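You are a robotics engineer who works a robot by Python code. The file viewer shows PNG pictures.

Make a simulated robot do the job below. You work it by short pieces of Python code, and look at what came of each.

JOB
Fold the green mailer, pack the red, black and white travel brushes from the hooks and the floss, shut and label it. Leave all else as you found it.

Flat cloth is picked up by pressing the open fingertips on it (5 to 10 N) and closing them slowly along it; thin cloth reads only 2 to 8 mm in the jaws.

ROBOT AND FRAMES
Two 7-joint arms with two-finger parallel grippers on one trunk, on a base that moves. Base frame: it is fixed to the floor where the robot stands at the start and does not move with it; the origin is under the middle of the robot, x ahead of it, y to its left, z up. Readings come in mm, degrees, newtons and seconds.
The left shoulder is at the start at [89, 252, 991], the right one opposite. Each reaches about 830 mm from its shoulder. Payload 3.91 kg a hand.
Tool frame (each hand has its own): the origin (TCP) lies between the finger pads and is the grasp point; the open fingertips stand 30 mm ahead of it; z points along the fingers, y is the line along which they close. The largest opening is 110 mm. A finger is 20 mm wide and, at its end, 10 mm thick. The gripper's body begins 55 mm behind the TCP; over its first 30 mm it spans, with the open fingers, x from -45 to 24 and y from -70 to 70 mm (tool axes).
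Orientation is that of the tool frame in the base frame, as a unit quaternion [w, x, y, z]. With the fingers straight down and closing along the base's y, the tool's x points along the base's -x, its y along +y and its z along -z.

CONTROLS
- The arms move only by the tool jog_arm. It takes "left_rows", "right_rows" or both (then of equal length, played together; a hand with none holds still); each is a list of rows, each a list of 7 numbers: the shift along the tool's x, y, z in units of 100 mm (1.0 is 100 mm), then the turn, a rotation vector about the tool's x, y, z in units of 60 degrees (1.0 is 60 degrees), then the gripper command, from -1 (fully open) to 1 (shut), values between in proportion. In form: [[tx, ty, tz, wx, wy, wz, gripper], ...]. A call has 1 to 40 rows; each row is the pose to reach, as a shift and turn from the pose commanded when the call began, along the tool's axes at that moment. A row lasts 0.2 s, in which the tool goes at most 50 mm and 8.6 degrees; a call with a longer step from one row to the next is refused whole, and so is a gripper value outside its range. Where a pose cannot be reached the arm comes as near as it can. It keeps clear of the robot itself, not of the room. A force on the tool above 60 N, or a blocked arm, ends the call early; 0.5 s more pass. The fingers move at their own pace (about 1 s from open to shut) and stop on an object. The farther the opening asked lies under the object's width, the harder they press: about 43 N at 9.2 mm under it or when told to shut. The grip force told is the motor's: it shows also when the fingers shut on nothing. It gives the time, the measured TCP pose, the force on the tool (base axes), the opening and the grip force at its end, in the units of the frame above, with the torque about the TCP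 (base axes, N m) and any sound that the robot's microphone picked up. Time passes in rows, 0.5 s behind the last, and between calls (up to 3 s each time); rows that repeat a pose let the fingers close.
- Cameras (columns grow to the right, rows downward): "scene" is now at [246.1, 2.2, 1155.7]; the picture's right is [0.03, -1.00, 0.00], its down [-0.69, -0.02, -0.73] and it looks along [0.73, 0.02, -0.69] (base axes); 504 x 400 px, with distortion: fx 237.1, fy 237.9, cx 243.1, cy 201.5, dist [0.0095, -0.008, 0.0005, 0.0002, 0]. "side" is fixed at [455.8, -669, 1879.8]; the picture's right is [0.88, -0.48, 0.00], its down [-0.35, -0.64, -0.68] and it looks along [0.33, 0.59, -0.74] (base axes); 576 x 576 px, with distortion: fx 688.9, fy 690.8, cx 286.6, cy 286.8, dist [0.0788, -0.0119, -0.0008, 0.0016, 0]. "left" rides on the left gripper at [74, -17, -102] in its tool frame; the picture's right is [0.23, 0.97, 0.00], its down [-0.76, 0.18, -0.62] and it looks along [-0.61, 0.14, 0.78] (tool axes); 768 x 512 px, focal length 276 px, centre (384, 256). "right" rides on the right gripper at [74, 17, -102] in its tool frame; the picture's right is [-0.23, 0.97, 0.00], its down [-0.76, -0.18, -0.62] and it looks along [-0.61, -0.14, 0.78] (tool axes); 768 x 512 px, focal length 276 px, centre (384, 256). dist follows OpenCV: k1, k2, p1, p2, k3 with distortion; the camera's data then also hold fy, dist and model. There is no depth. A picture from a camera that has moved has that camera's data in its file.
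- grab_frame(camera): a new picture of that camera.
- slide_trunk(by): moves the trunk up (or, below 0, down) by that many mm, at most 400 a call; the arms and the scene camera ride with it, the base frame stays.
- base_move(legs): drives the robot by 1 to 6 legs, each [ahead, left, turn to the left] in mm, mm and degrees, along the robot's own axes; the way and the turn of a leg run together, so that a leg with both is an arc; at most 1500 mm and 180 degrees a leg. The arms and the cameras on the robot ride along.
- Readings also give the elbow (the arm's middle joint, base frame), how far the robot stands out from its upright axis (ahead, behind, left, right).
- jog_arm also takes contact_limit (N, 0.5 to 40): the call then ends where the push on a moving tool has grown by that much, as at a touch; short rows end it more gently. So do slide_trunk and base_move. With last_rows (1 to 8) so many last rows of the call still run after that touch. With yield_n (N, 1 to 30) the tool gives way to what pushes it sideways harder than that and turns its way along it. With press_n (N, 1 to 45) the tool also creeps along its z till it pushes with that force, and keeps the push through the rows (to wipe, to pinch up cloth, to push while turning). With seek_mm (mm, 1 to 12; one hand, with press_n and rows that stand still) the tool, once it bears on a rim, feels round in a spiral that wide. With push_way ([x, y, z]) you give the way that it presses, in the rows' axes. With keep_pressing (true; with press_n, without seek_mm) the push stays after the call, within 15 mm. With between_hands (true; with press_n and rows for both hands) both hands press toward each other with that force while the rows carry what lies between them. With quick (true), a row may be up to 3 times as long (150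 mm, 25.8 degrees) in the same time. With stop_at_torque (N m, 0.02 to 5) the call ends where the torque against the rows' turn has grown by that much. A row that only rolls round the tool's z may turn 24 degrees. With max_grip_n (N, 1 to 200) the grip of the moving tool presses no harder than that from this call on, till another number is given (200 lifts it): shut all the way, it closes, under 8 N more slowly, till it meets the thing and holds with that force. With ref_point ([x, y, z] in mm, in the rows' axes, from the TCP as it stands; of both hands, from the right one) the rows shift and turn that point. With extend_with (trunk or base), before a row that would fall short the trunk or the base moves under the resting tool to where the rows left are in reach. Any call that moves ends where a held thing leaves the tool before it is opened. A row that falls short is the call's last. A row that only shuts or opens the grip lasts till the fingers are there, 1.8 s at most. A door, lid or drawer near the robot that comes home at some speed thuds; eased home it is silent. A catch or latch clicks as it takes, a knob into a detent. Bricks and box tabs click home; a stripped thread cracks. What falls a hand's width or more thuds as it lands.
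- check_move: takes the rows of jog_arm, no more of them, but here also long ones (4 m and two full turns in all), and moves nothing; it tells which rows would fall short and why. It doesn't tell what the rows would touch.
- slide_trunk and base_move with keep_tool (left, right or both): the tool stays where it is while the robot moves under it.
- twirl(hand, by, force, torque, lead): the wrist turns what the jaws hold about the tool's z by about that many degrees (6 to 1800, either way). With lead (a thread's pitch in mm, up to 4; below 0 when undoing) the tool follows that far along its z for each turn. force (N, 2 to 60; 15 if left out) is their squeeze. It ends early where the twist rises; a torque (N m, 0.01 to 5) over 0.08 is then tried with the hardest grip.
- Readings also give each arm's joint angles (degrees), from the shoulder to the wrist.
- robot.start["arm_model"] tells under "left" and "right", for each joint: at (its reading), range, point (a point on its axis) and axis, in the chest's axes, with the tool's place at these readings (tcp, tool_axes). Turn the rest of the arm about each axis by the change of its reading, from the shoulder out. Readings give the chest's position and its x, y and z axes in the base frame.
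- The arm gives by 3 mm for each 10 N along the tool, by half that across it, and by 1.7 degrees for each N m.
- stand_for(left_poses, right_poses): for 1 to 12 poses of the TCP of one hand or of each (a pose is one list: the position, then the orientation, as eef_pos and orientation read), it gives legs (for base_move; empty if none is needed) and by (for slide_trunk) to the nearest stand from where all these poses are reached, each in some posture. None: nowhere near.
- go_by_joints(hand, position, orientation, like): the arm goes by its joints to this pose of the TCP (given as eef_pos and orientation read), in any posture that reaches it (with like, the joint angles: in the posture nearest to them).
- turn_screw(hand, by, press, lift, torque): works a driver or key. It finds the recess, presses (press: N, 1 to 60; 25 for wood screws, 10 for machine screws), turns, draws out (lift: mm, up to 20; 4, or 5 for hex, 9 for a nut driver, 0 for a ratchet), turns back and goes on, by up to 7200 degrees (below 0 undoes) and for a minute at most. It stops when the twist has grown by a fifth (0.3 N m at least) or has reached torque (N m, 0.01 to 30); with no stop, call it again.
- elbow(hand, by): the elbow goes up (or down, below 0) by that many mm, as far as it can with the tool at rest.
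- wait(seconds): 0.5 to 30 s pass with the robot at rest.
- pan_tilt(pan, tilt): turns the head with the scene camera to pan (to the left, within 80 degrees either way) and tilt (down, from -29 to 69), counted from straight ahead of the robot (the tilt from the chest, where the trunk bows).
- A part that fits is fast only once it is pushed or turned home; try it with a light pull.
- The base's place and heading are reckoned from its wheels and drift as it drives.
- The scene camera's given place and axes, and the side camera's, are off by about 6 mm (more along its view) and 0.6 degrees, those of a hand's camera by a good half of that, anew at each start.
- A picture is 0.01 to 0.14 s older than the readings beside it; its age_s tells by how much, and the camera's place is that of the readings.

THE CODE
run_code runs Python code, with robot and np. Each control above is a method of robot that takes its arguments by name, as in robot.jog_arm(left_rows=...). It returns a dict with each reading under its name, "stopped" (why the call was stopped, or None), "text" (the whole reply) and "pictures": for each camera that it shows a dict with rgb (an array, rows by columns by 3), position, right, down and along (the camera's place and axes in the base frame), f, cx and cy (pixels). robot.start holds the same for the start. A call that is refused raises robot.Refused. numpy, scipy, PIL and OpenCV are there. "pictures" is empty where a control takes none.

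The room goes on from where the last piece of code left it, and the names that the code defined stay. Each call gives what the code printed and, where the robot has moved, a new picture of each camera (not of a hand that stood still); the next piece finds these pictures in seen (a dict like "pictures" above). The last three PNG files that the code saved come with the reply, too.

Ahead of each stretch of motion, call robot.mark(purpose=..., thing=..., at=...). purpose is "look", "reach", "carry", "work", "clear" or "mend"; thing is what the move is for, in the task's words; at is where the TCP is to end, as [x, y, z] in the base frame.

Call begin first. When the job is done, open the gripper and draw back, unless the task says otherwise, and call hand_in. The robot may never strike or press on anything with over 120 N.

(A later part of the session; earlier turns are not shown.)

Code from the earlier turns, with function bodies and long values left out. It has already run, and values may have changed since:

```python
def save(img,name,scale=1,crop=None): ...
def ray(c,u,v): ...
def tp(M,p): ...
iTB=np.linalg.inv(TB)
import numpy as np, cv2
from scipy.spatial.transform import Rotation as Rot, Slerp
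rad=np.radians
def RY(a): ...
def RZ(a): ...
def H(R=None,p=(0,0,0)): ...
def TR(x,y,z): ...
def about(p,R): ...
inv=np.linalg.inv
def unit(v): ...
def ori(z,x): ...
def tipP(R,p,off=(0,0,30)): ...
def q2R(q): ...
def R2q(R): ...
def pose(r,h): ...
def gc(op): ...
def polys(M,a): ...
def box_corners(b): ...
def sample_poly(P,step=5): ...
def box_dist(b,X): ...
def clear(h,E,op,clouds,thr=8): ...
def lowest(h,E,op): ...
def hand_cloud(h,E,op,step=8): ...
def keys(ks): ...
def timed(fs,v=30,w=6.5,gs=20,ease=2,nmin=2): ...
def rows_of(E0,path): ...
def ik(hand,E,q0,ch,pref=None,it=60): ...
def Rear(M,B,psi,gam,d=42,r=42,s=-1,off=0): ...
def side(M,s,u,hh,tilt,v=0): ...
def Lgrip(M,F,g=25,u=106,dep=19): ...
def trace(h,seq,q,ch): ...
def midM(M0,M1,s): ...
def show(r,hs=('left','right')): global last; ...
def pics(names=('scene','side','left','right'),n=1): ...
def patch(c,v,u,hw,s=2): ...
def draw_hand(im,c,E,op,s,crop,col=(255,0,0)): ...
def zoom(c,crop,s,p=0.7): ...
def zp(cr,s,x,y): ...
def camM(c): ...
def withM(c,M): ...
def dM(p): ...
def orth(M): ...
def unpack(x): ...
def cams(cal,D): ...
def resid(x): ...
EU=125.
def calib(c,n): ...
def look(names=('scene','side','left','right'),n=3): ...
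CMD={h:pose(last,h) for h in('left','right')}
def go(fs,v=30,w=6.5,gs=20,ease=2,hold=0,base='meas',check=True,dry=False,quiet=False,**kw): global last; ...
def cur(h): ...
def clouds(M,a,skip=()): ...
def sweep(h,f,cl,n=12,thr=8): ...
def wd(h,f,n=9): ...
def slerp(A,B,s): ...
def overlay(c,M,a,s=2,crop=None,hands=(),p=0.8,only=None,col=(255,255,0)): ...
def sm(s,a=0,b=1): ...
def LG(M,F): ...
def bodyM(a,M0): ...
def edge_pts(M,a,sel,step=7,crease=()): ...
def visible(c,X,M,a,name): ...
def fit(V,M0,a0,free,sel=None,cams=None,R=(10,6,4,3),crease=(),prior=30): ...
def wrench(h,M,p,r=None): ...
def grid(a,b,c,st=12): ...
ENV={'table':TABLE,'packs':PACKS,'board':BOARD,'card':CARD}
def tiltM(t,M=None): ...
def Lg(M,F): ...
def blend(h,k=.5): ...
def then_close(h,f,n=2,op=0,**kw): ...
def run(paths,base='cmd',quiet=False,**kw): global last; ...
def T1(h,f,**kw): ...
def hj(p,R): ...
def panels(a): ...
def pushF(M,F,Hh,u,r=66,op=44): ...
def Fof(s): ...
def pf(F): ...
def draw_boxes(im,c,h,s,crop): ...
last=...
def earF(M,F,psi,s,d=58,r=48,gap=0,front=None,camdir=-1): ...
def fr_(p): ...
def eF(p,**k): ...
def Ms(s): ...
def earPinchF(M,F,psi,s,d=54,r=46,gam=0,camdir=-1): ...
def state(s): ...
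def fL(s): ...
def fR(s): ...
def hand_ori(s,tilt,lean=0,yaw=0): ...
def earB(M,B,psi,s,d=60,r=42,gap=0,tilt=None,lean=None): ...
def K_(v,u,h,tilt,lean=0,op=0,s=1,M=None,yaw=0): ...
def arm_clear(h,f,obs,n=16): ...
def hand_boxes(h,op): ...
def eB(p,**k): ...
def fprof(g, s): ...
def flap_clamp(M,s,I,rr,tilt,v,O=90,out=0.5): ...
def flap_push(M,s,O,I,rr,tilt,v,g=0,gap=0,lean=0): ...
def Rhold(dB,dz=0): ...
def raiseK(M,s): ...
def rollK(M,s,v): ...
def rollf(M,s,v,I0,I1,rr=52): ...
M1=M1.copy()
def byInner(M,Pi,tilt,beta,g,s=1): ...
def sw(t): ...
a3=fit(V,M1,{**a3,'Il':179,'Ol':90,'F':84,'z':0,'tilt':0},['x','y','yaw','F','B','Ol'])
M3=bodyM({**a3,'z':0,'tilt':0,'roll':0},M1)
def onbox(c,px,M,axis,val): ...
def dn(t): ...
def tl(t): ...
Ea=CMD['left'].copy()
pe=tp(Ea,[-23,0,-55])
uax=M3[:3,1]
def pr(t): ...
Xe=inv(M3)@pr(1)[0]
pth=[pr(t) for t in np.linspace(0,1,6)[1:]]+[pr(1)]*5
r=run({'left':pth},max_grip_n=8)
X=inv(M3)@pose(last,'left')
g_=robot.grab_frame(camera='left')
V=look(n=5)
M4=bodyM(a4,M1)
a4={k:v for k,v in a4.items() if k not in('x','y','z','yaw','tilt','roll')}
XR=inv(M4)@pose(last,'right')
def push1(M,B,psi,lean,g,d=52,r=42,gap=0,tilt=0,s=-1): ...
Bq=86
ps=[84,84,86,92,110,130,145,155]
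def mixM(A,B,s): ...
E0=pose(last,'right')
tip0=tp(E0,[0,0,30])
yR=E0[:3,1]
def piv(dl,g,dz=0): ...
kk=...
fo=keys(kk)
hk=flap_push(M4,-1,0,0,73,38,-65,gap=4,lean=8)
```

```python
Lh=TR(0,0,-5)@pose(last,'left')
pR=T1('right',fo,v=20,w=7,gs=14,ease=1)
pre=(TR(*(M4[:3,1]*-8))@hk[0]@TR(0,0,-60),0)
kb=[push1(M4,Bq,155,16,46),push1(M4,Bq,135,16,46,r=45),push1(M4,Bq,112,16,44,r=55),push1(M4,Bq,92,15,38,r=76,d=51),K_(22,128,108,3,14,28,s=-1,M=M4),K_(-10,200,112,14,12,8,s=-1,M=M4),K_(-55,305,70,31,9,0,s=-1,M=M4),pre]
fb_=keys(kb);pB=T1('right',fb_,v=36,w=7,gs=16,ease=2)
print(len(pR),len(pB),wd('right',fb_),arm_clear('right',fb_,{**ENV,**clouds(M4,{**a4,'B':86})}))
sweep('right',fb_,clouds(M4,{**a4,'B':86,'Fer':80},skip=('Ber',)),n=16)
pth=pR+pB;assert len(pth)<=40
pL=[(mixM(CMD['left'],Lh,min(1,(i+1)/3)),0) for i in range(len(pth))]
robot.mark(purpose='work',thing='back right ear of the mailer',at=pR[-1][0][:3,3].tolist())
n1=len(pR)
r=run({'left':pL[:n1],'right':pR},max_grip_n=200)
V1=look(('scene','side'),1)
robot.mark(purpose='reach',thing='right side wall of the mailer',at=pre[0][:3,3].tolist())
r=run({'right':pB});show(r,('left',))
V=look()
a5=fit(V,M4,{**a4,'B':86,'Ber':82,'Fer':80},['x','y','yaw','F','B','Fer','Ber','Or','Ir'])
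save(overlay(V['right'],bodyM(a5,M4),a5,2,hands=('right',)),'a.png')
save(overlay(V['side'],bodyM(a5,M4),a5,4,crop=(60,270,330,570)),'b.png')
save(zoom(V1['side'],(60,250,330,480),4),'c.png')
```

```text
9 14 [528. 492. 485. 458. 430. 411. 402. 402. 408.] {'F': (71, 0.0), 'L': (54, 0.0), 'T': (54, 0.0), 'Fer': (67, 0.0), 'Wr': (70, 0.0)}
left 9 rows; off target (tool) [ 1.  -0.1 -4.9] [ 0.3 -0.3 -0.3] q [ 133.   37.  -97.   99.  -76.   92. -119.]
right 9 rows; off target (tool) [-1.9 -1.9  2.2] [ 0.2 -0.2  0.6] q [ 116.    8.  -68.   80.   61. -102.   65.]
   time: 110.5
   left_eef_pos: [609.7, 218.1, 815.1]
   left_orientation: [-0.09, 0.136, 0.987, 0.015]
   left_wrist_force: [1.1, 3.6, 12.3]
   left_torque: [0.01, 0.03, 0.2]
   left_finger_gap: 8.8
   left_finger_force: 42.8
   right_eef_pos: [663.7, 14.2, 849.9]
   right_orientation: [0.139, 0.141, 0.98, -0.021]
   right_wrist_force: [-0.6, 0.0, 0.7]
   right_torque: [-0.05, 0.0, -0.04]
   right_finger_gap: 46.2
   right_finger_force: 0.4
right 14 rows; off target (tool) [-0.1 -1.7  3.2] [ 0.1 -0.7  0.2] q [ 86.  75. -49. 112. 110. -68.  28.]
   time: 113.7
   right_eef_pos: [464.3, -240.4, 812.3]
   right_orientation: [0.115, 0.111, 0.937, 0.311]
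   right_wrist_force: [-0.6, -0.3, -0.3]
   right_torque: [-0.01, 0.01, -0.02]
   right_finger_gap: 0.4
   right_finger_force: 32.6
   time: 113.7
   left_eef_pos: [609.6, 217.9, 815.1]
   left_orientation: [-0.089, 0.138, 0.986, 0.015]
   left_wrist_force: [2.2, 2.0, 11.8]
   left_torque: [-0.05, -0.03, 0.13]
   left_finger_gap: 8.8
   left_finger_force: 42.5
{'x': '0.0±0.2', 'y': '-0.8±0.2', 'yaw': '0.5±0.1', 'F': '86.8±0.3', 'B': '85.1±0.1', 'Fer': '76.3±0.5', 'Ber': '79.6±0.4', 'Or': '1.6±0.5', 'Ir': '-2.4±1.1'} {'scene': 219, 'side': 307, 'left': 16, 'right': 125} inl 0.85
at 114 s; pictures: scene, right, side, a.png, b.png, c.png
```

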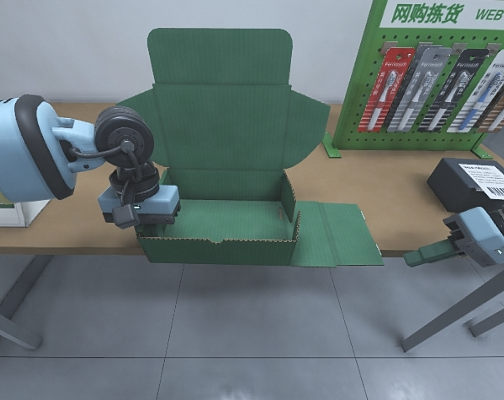

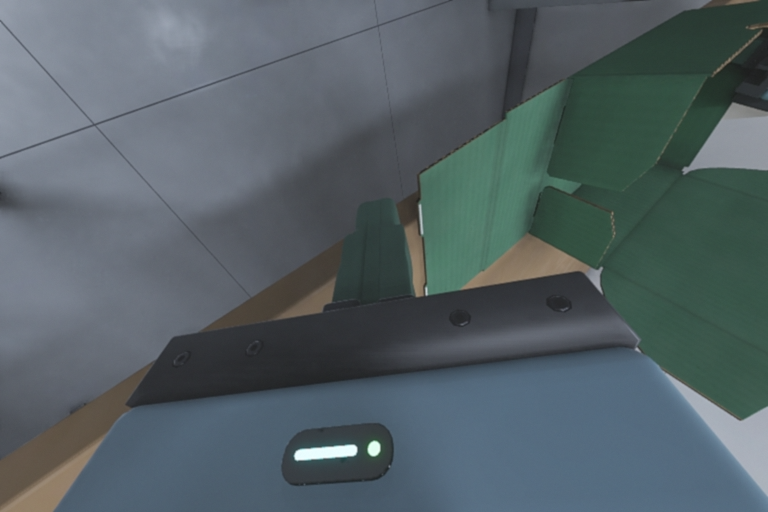

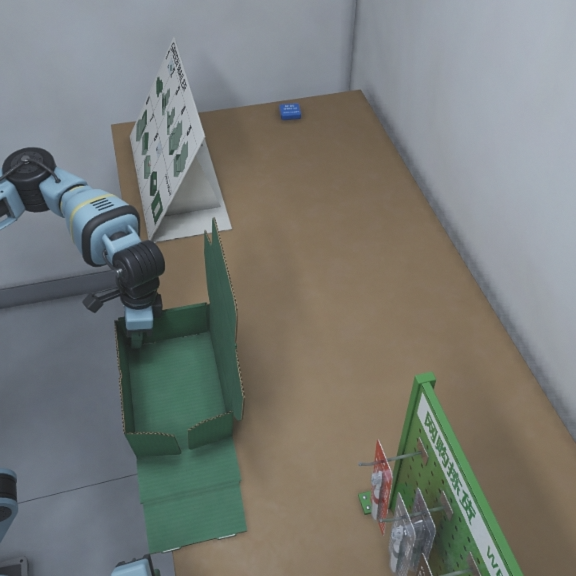

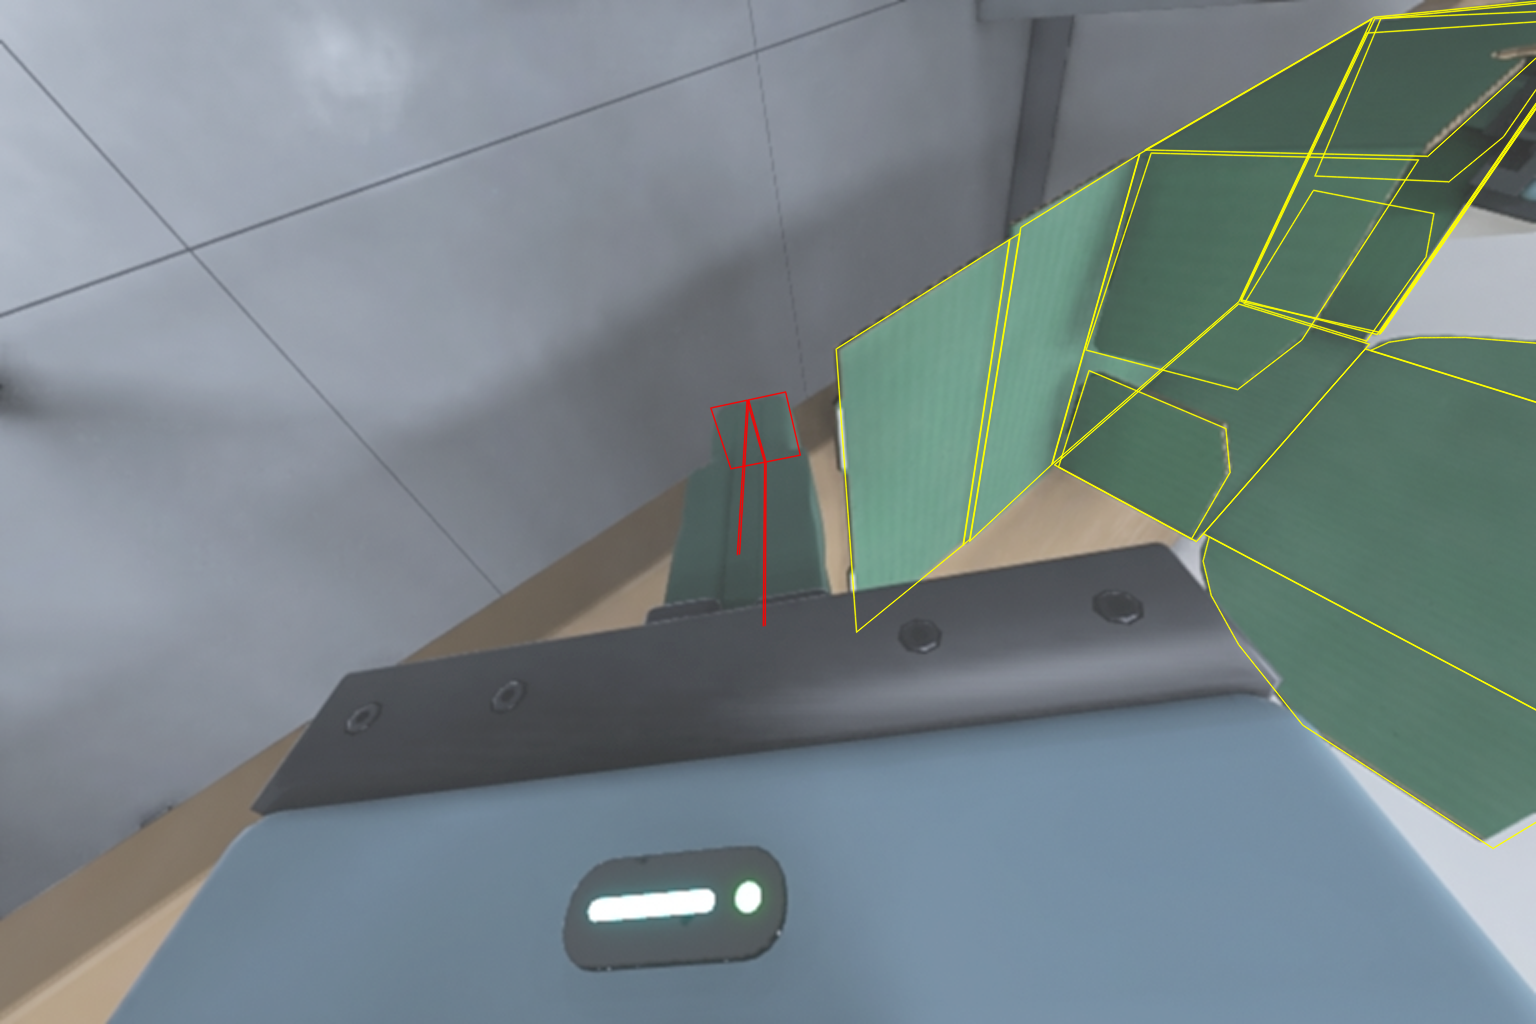

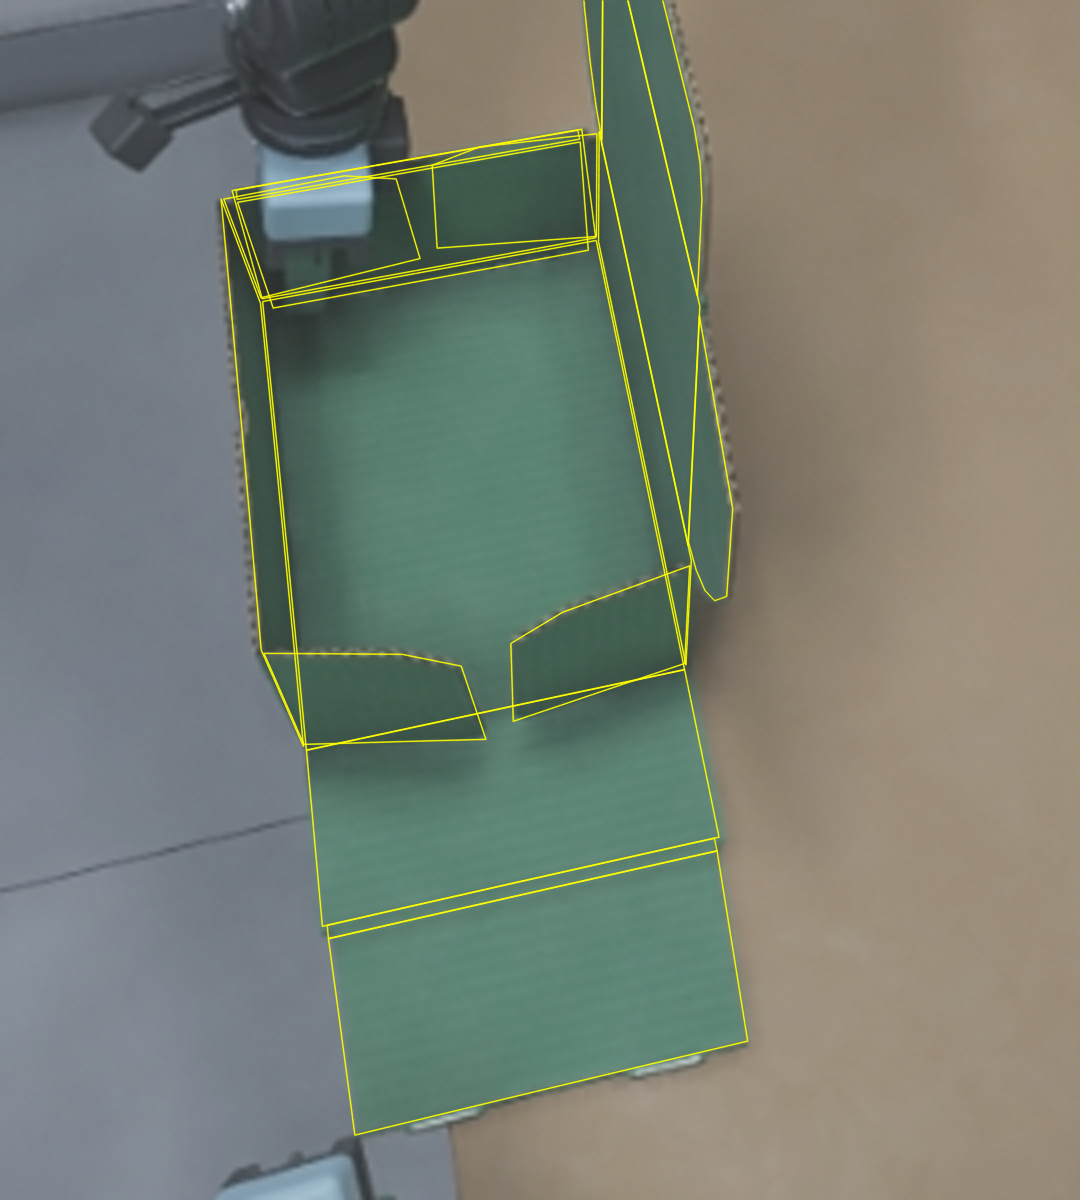

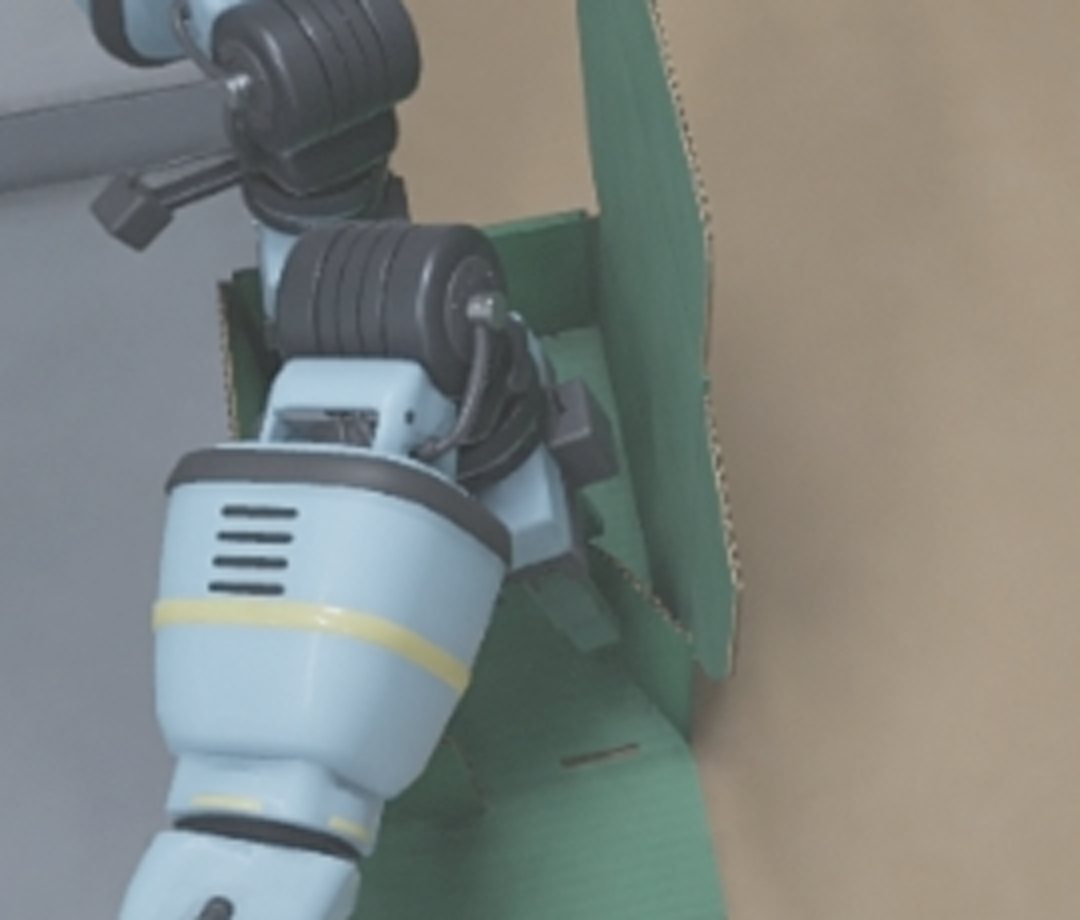

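```python
V=look(n=5);M5=bodyM(a5,M4);a5={k:v for k,v in a5.items() if k not in('x','y','z','yaw','tilt','roll')}
save(overlay(V['right'],M5,a5,8,crop=(510,60,660,250),only=('Fer','Ber'),p=.6),'a.png')
save(zoom(V['right'],(510,60,660,250),8,p=.6),'b.png')
save(zoom(V['side'],(120,400,250,480),10,p=.6),'c.png')
```

```text
at 114 s; pictures: a.png, b.png, c.png
```

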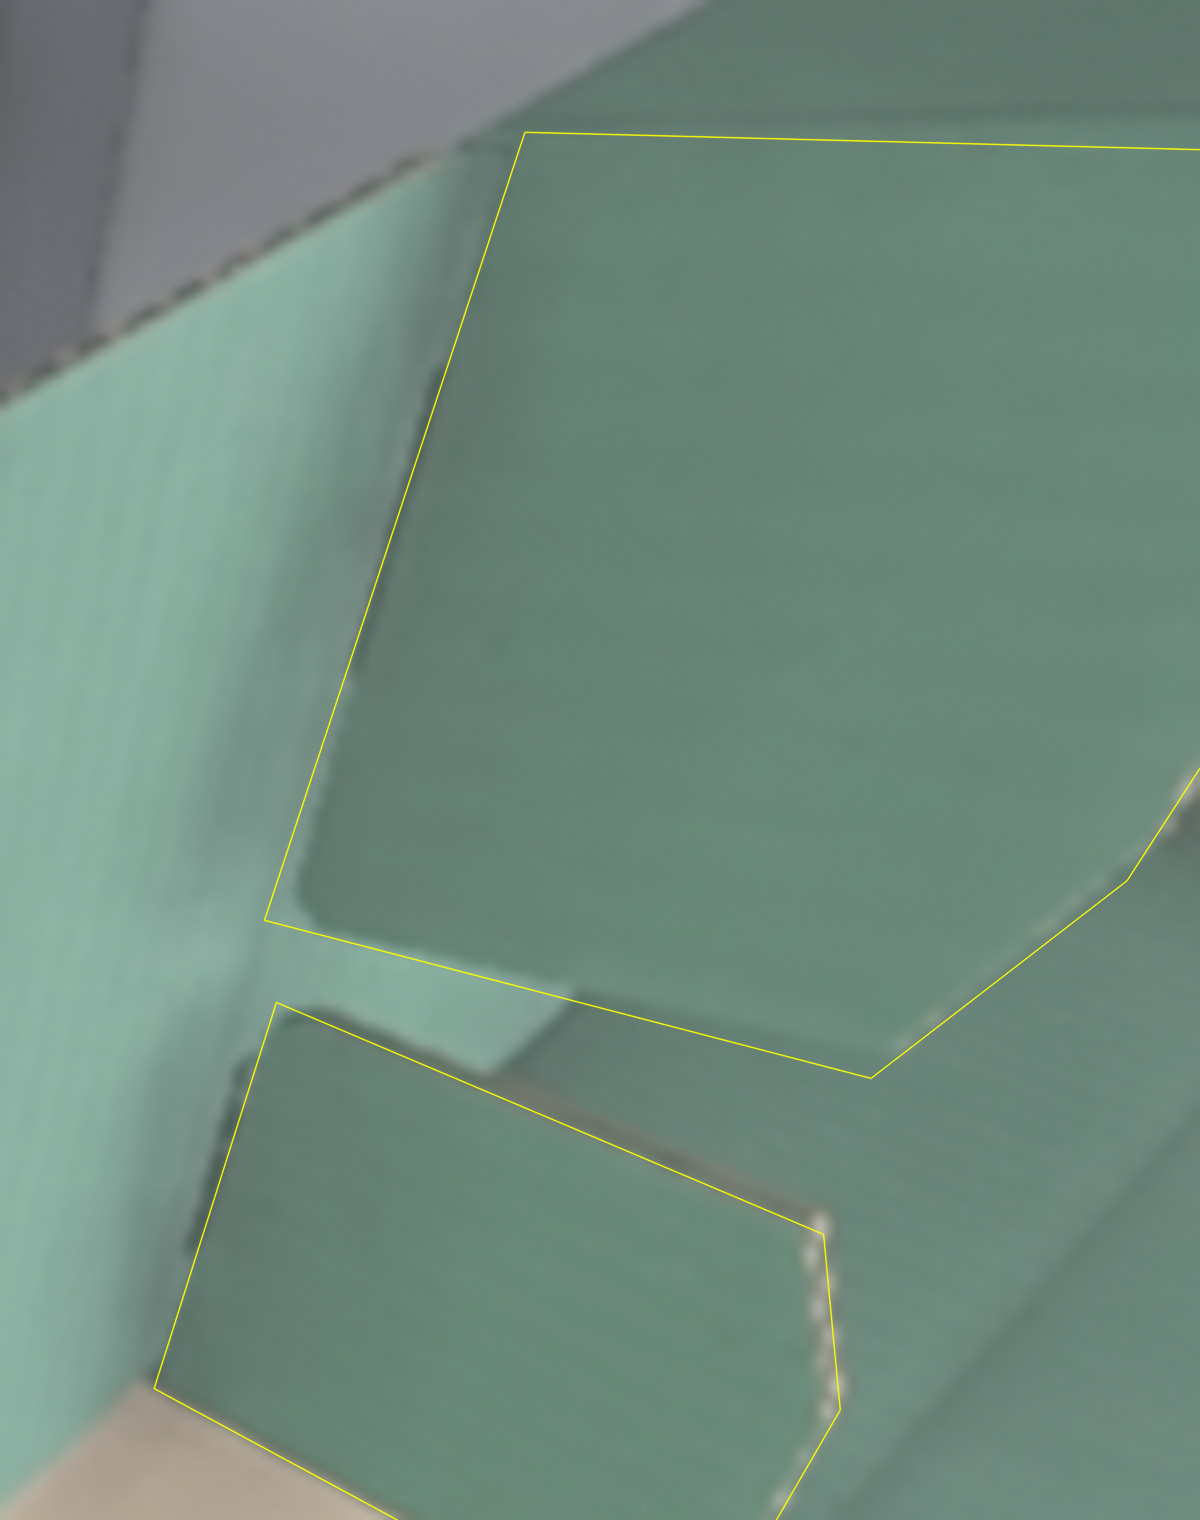

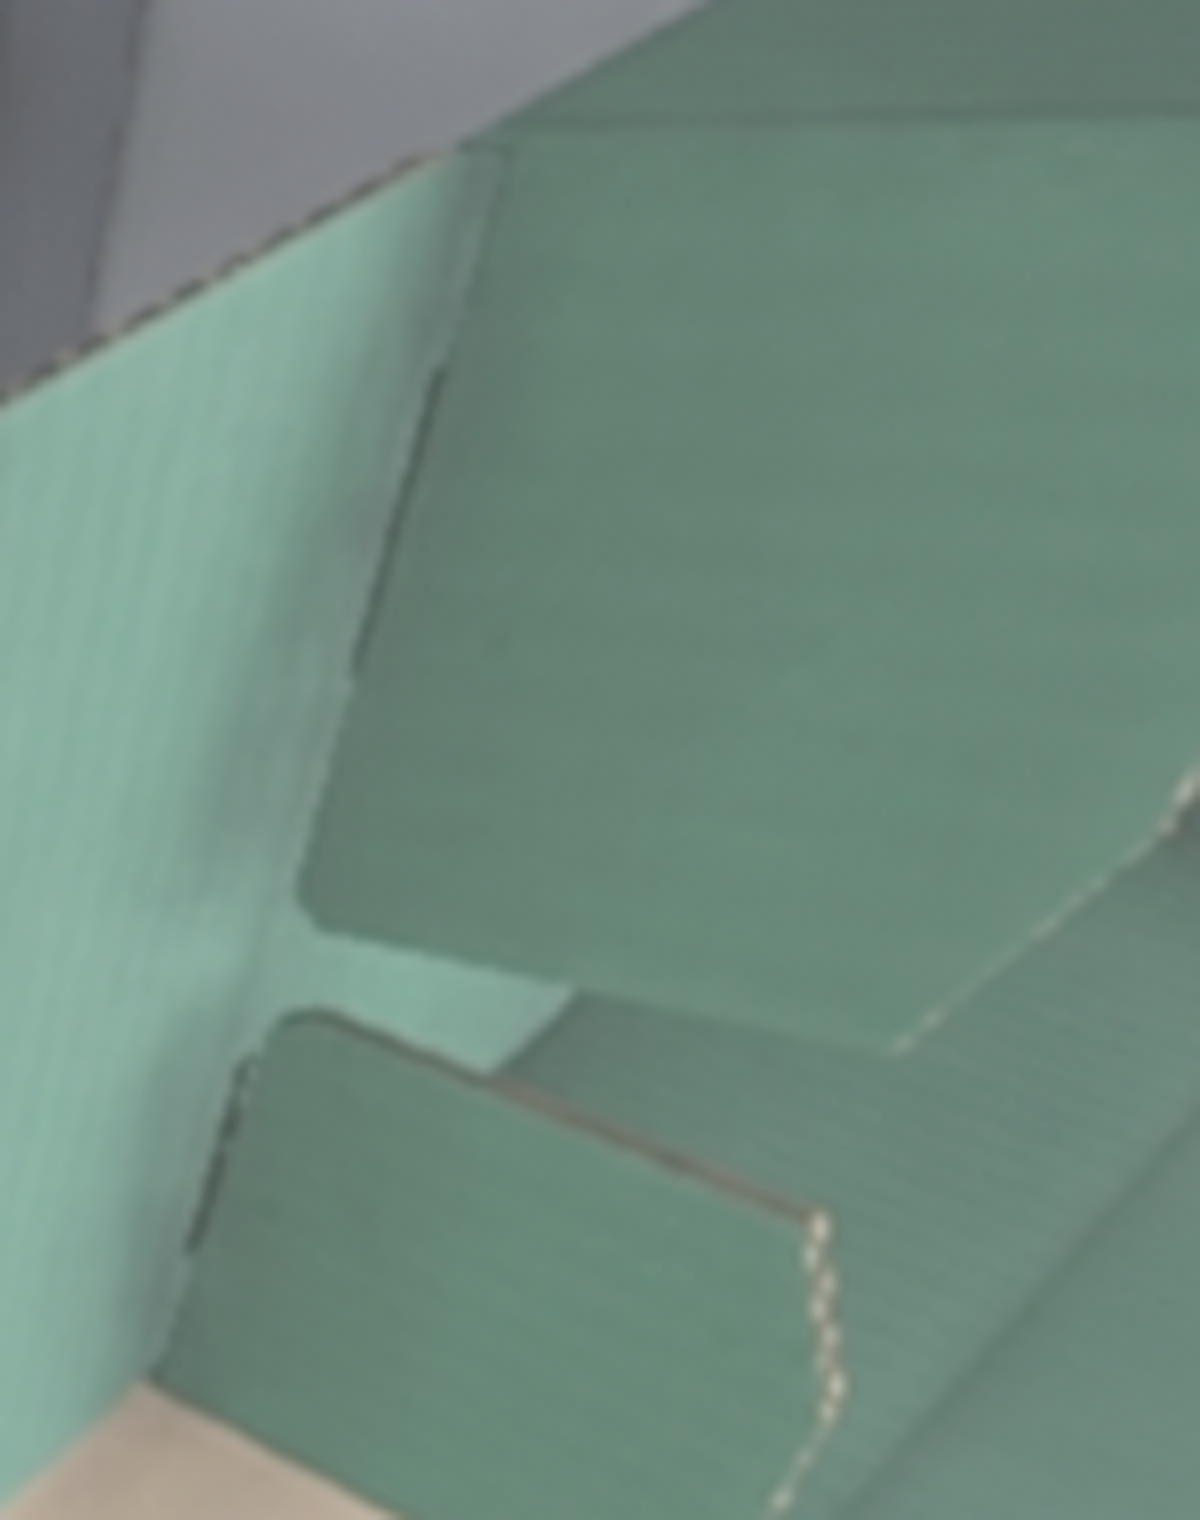

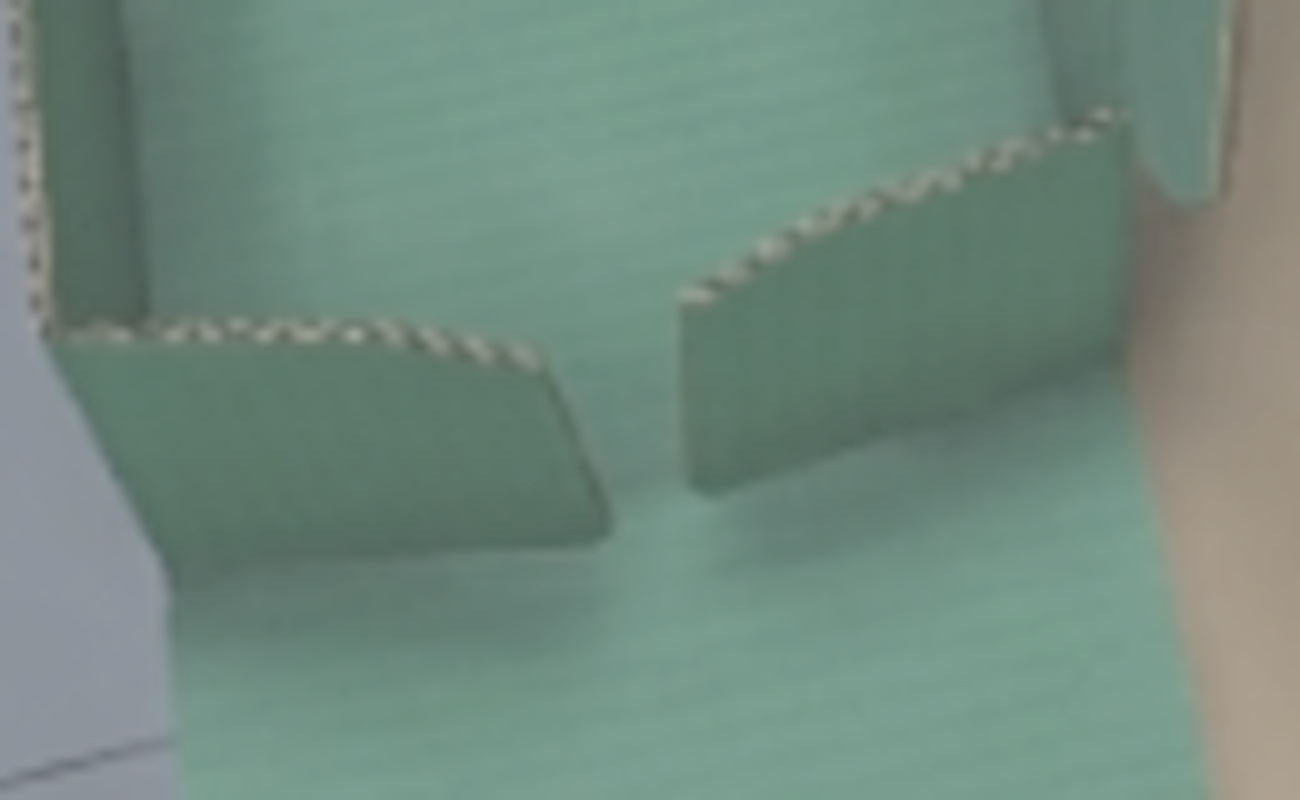

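```python
def zq(q,crop,s): return (crop[0]+(q[0]+.5)/s-.5,crop[1]+(q[1]+.5)/s-.5)
def tri2(*obs):
    A=np.zeros((3,3));b=np.zeros(3);L=[]
    for c,px in obs:
        o,d=ray(c,*px);d=unit(np.array(d));P=np.eye(3)-np.outer(d,d);A+=P;b+=P@o;L.append((P,o))
    X=np.linalg.solve(A,b);return X,max(np.linalg.norm(P@(X-o)) for P,o in L)
cr,cs=(510,60),(120,400)
for nm,qr,qs in [('Fer corner',(288,922),(616,545)),('Fer top end',(890,1052),(545,368)),('Ber corner',(278,1000),(688,502)),('Ber top end',(818,1222),(683,303)),('Fer root',(512,150),(175,565))]:
    X,e=tri2((V['right'],zq(qr,cr,8)),(V['side'],zq(qs,cs,10)));print(nm,tp(inv(M5),X).round(1),round(e,1))
P=polys(np.eye(4),a5);print(P['Fer'].round(1),P['Ber'].round(1))
```

```text
Fer corner [  -6.9 -145.2   10.8] 0.7
Fer top end [ -12.4 -144.5   71.2] 0.9
Ber corner [   6.6 -139.8   10.3] 0.5
Ber top end [  12.2 -138.4   72. ] 0.5
Fer root [ -82.4 -126.8    3.4] 0.6
[[ -84.4 -126.     4. ]
 [  -6.8 -144.9    8.3]
 [ -10.3 -144.9   71.2]
 [ -33.3 -139.5   81. ]
 [ -88.8 -126.    81.9]] [[  84.4 -126.     4. ]
 [   6.  -140.4   10.7]
 [  11.4 -140.4   73.4]
 [  34.9 -136.3   82.5]
 [  91.1 -126.    81.7]]
at 114 s; pictures: none, as the robot has not moved
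```

```python
M5[2,3]=780.9
hk=flap_push(M5,-1,0,0,73,38,-66,gap=4,lean=8);print(tp(iTB@hk[0],[0,0,30]))
ku=[(CMD['right'],0),(hk[0]@TR(0,0,-22),0),hk]+[flap_push(M5,-1,O,I,rr,tl_,-66,lean=ln) for O,I,rr,tl_,ln in[(6,0,73,38,8),(17,3,72,38,8),(31,8,69,39,8),(47,14,64,41,6)]]
fu=keys(ku)
sweep('right',fu,{'table':ENV['table']},n=20,thr=12)
print(arm_clear('right',fu,ENV))
robot.mark(purpose='work',thing='right side wall of the mailer',at=ku[-1][0][:3,3].tolist())
r=go({'right':fu},v=17,w=4,gs=8,ease=1,hold=1);show(r,('left',))
V=look()
a6=fit(V,M5,{**a5,'Or':47,'Ir':14,'Fer':83,'Ber':83},['x','y','yaw','F','B','Fer','Ber','Or','Ir'])
save(overlay(V['right'],bodyM(a6,M5),a6,2,hands=('right',),only=('Or','Ir','Fer','Ber')),'a.png')
save(zoom(V['scene'],(220,130,440,290),6),'b.png')
```

```text
[521.9 -54.4 745.5]
0.21 [('body', 'table', 10.4)]
0.26 [('body', 'table', 4.0)]
0.32 [('body', 'table', 7.0)]
0.42 [('f-', 'table', 10.8)]
{}
right 17 rows; off target (tool) [-0.6 -2.5 -0.4] [ 0.2 -0.6 -0.2] q [104.  59. -50. 114. 108. -78.  52.]
   time: 117.6
   right_eef_pos: [501.4, -141.4, 919.2]
   right_orientation: [0.1, 0.107, 0.93, 0.337]
   right_wrist_force: [-1.3, -0.6, 0.2]
   right_torque: [-0.02, 0.01, 0.0]
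   right_finger_gap: 0.4
   right_finger_force: 32.3
   time: 117.6
   left_eef_pos: [609.6, 217.6, 815.1]
   left_orientation: [-0.089, 0.134, 0.987, 0.014]
   left_wrist_force: [1.2, 1.8, 11.4]
   left_torque: [-0.08, 0.07, 0.26]
   left_finger_gap: 8.8
   left_finger_force: 43.4
{'x': '0.2±0.3', 'y': '0.7±0.3', 'yaw': '0.1±0.1', 'F': '88.0±0.2', 'B': '84.8±0.1', 'Fer': '81.8±0.7', 'Ber': '80.8±0.5', 'Or': '45.4±0.4', 'Ir': '18.2±0.8'} {'scene': 204, 'side': 257, 'left': 14, 'right': 152} inl 0.88
at 118 s; pictures: scene, right, side, a.png, b.png
```

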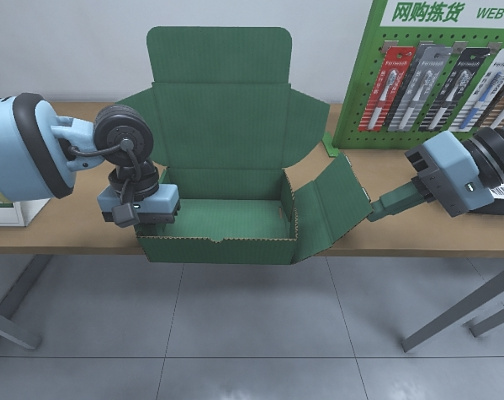

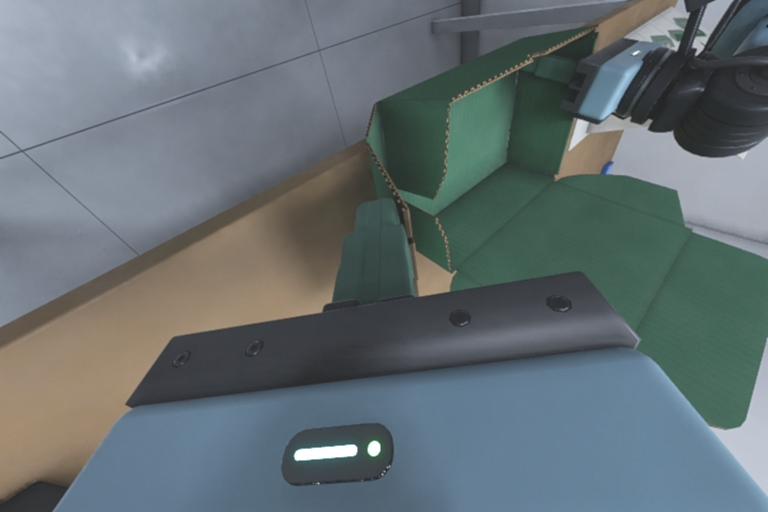

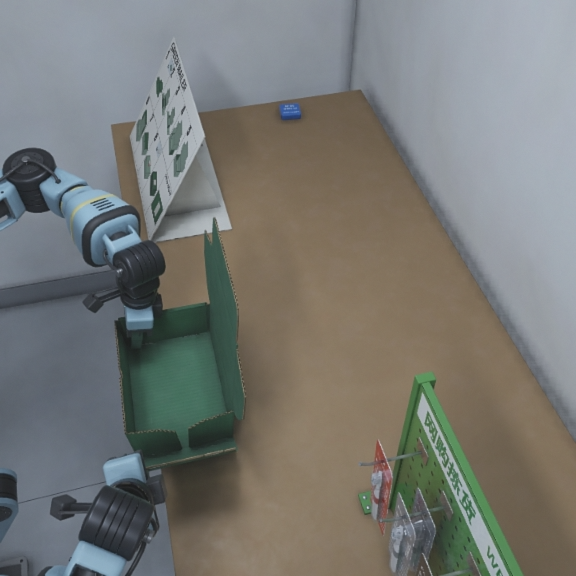

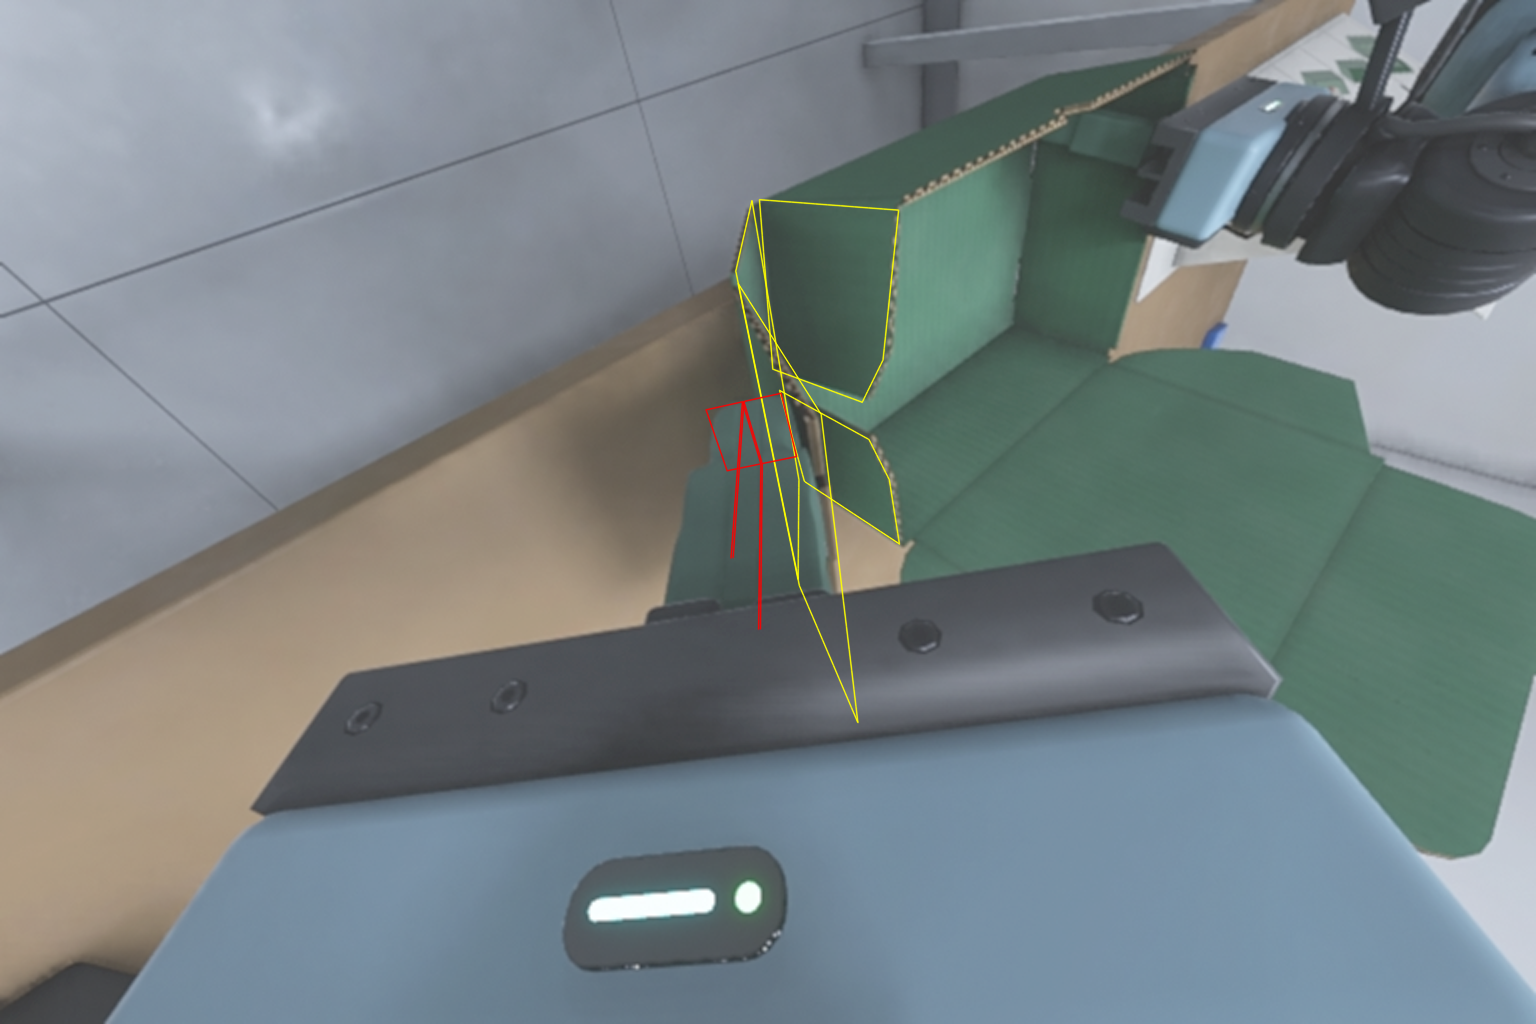

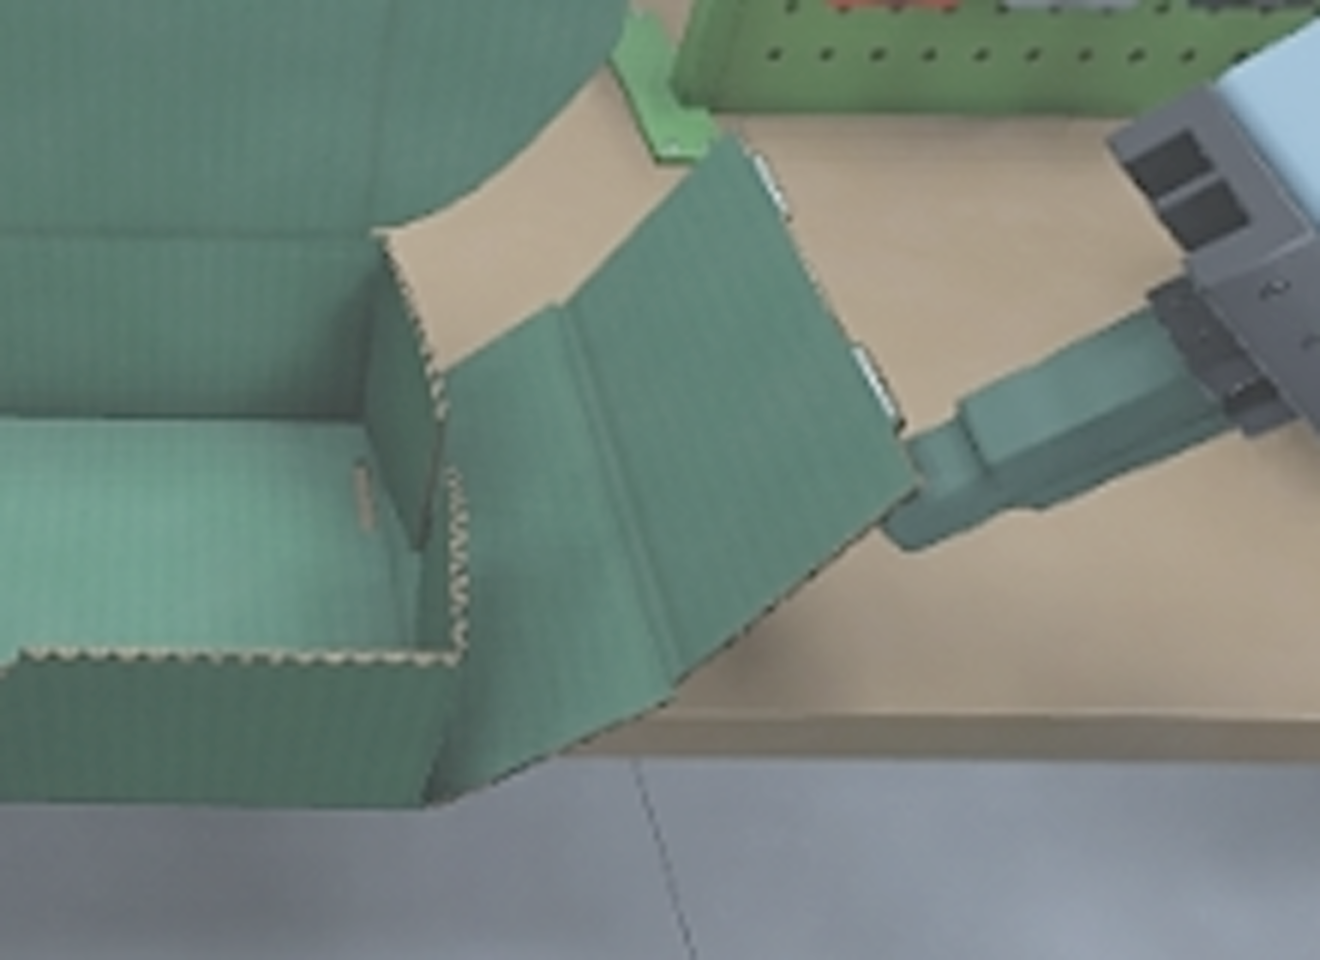

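```python
M6=bodyM(a6,M5);M6[2,3]=780.9
k1=[(CMD['right'],0)]+rollK(M6,-1,-66)
fr=rollf(M6,-1,-66,55,115)
k1+=[fr(t) for t in(.2,.4,.6,.8,1)]
f1=keys(k1)
ab={**a6,'x':0}
sweep('right',f1,clouds(M6,ab,skip=('Or','Sr','Ir','Fer','Ber')),n=14,thr=8)
print(arm_clear('right',f1,{**ENV,**clouds(M6,ab,skip=('Or','Sr','Ir'))}))
robot.mark(purpose='work',thing='right side wall of the mailer',at=k1[-1][0][:3,3].tolist())
r=go({'right':f1},v=12,w=4,gs=6,ease=1,hold=1);show(r,('left',))
V=look()
a7=fit(V,M6,{**a6,'x':0,'y':0,'yaw':0,'Or':89,'Ir':112,'Fer':89,'Ber':89},['x','y','yaw','F','B','Or','Ir'])
save(overlay(V['right'],bodyM(a7,M6),a7,2,hands=('right',),only=('Or','Ir','F','B')),'a.png')
save(zoom(V['scene'],(200,130,420,290),6),'b.png')
```

```text
{}
right 26 rows; off target (tool) [-2.5  0.2 -0.7] [-0.1 -0.5  0.5] q [119.  29. -71. 105.  92. -91.  76.]
   time: 122.9
   right_eef_pos: [542.9, -6.7, 871.1]
   right_orientation: [0.022, 0.136, 0.981, 0.135]
   right_wrist_force: [-1.1, -3.1, 5.0]
   right_torque: [0.03, 0.06, 0.0]
   right_finger_gap: 58.3
   right_finger_force: 0.6
   time: 122.9
   left_eef_pos: [609.4, 217.6, 815.1]
   left_orientation: [-0.087, 0.138, 0.986, 0.015]
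   left_wrist_force: [1.6, 2.1, 11.6]
   left_torque: [-0.1, -0.03, 0.06]
   left_finger_gap: 8.8
   left_finger_force: 43.2
{'x': '-0.6±0.3', 'y': '-1.0±0.3', 'yaw': '-0.4±0.1', 'F': '86.2±0.3', 'B': '85.3±0.1', 'Or': '89.3±0.6', 'Ir': '112.9±0.5'} {'scene': 101, 'side': 177, 'left': 16, 'right': 74} inl 0.87
at 123 s; pictures: scene, right, side, a.png, b.png
```

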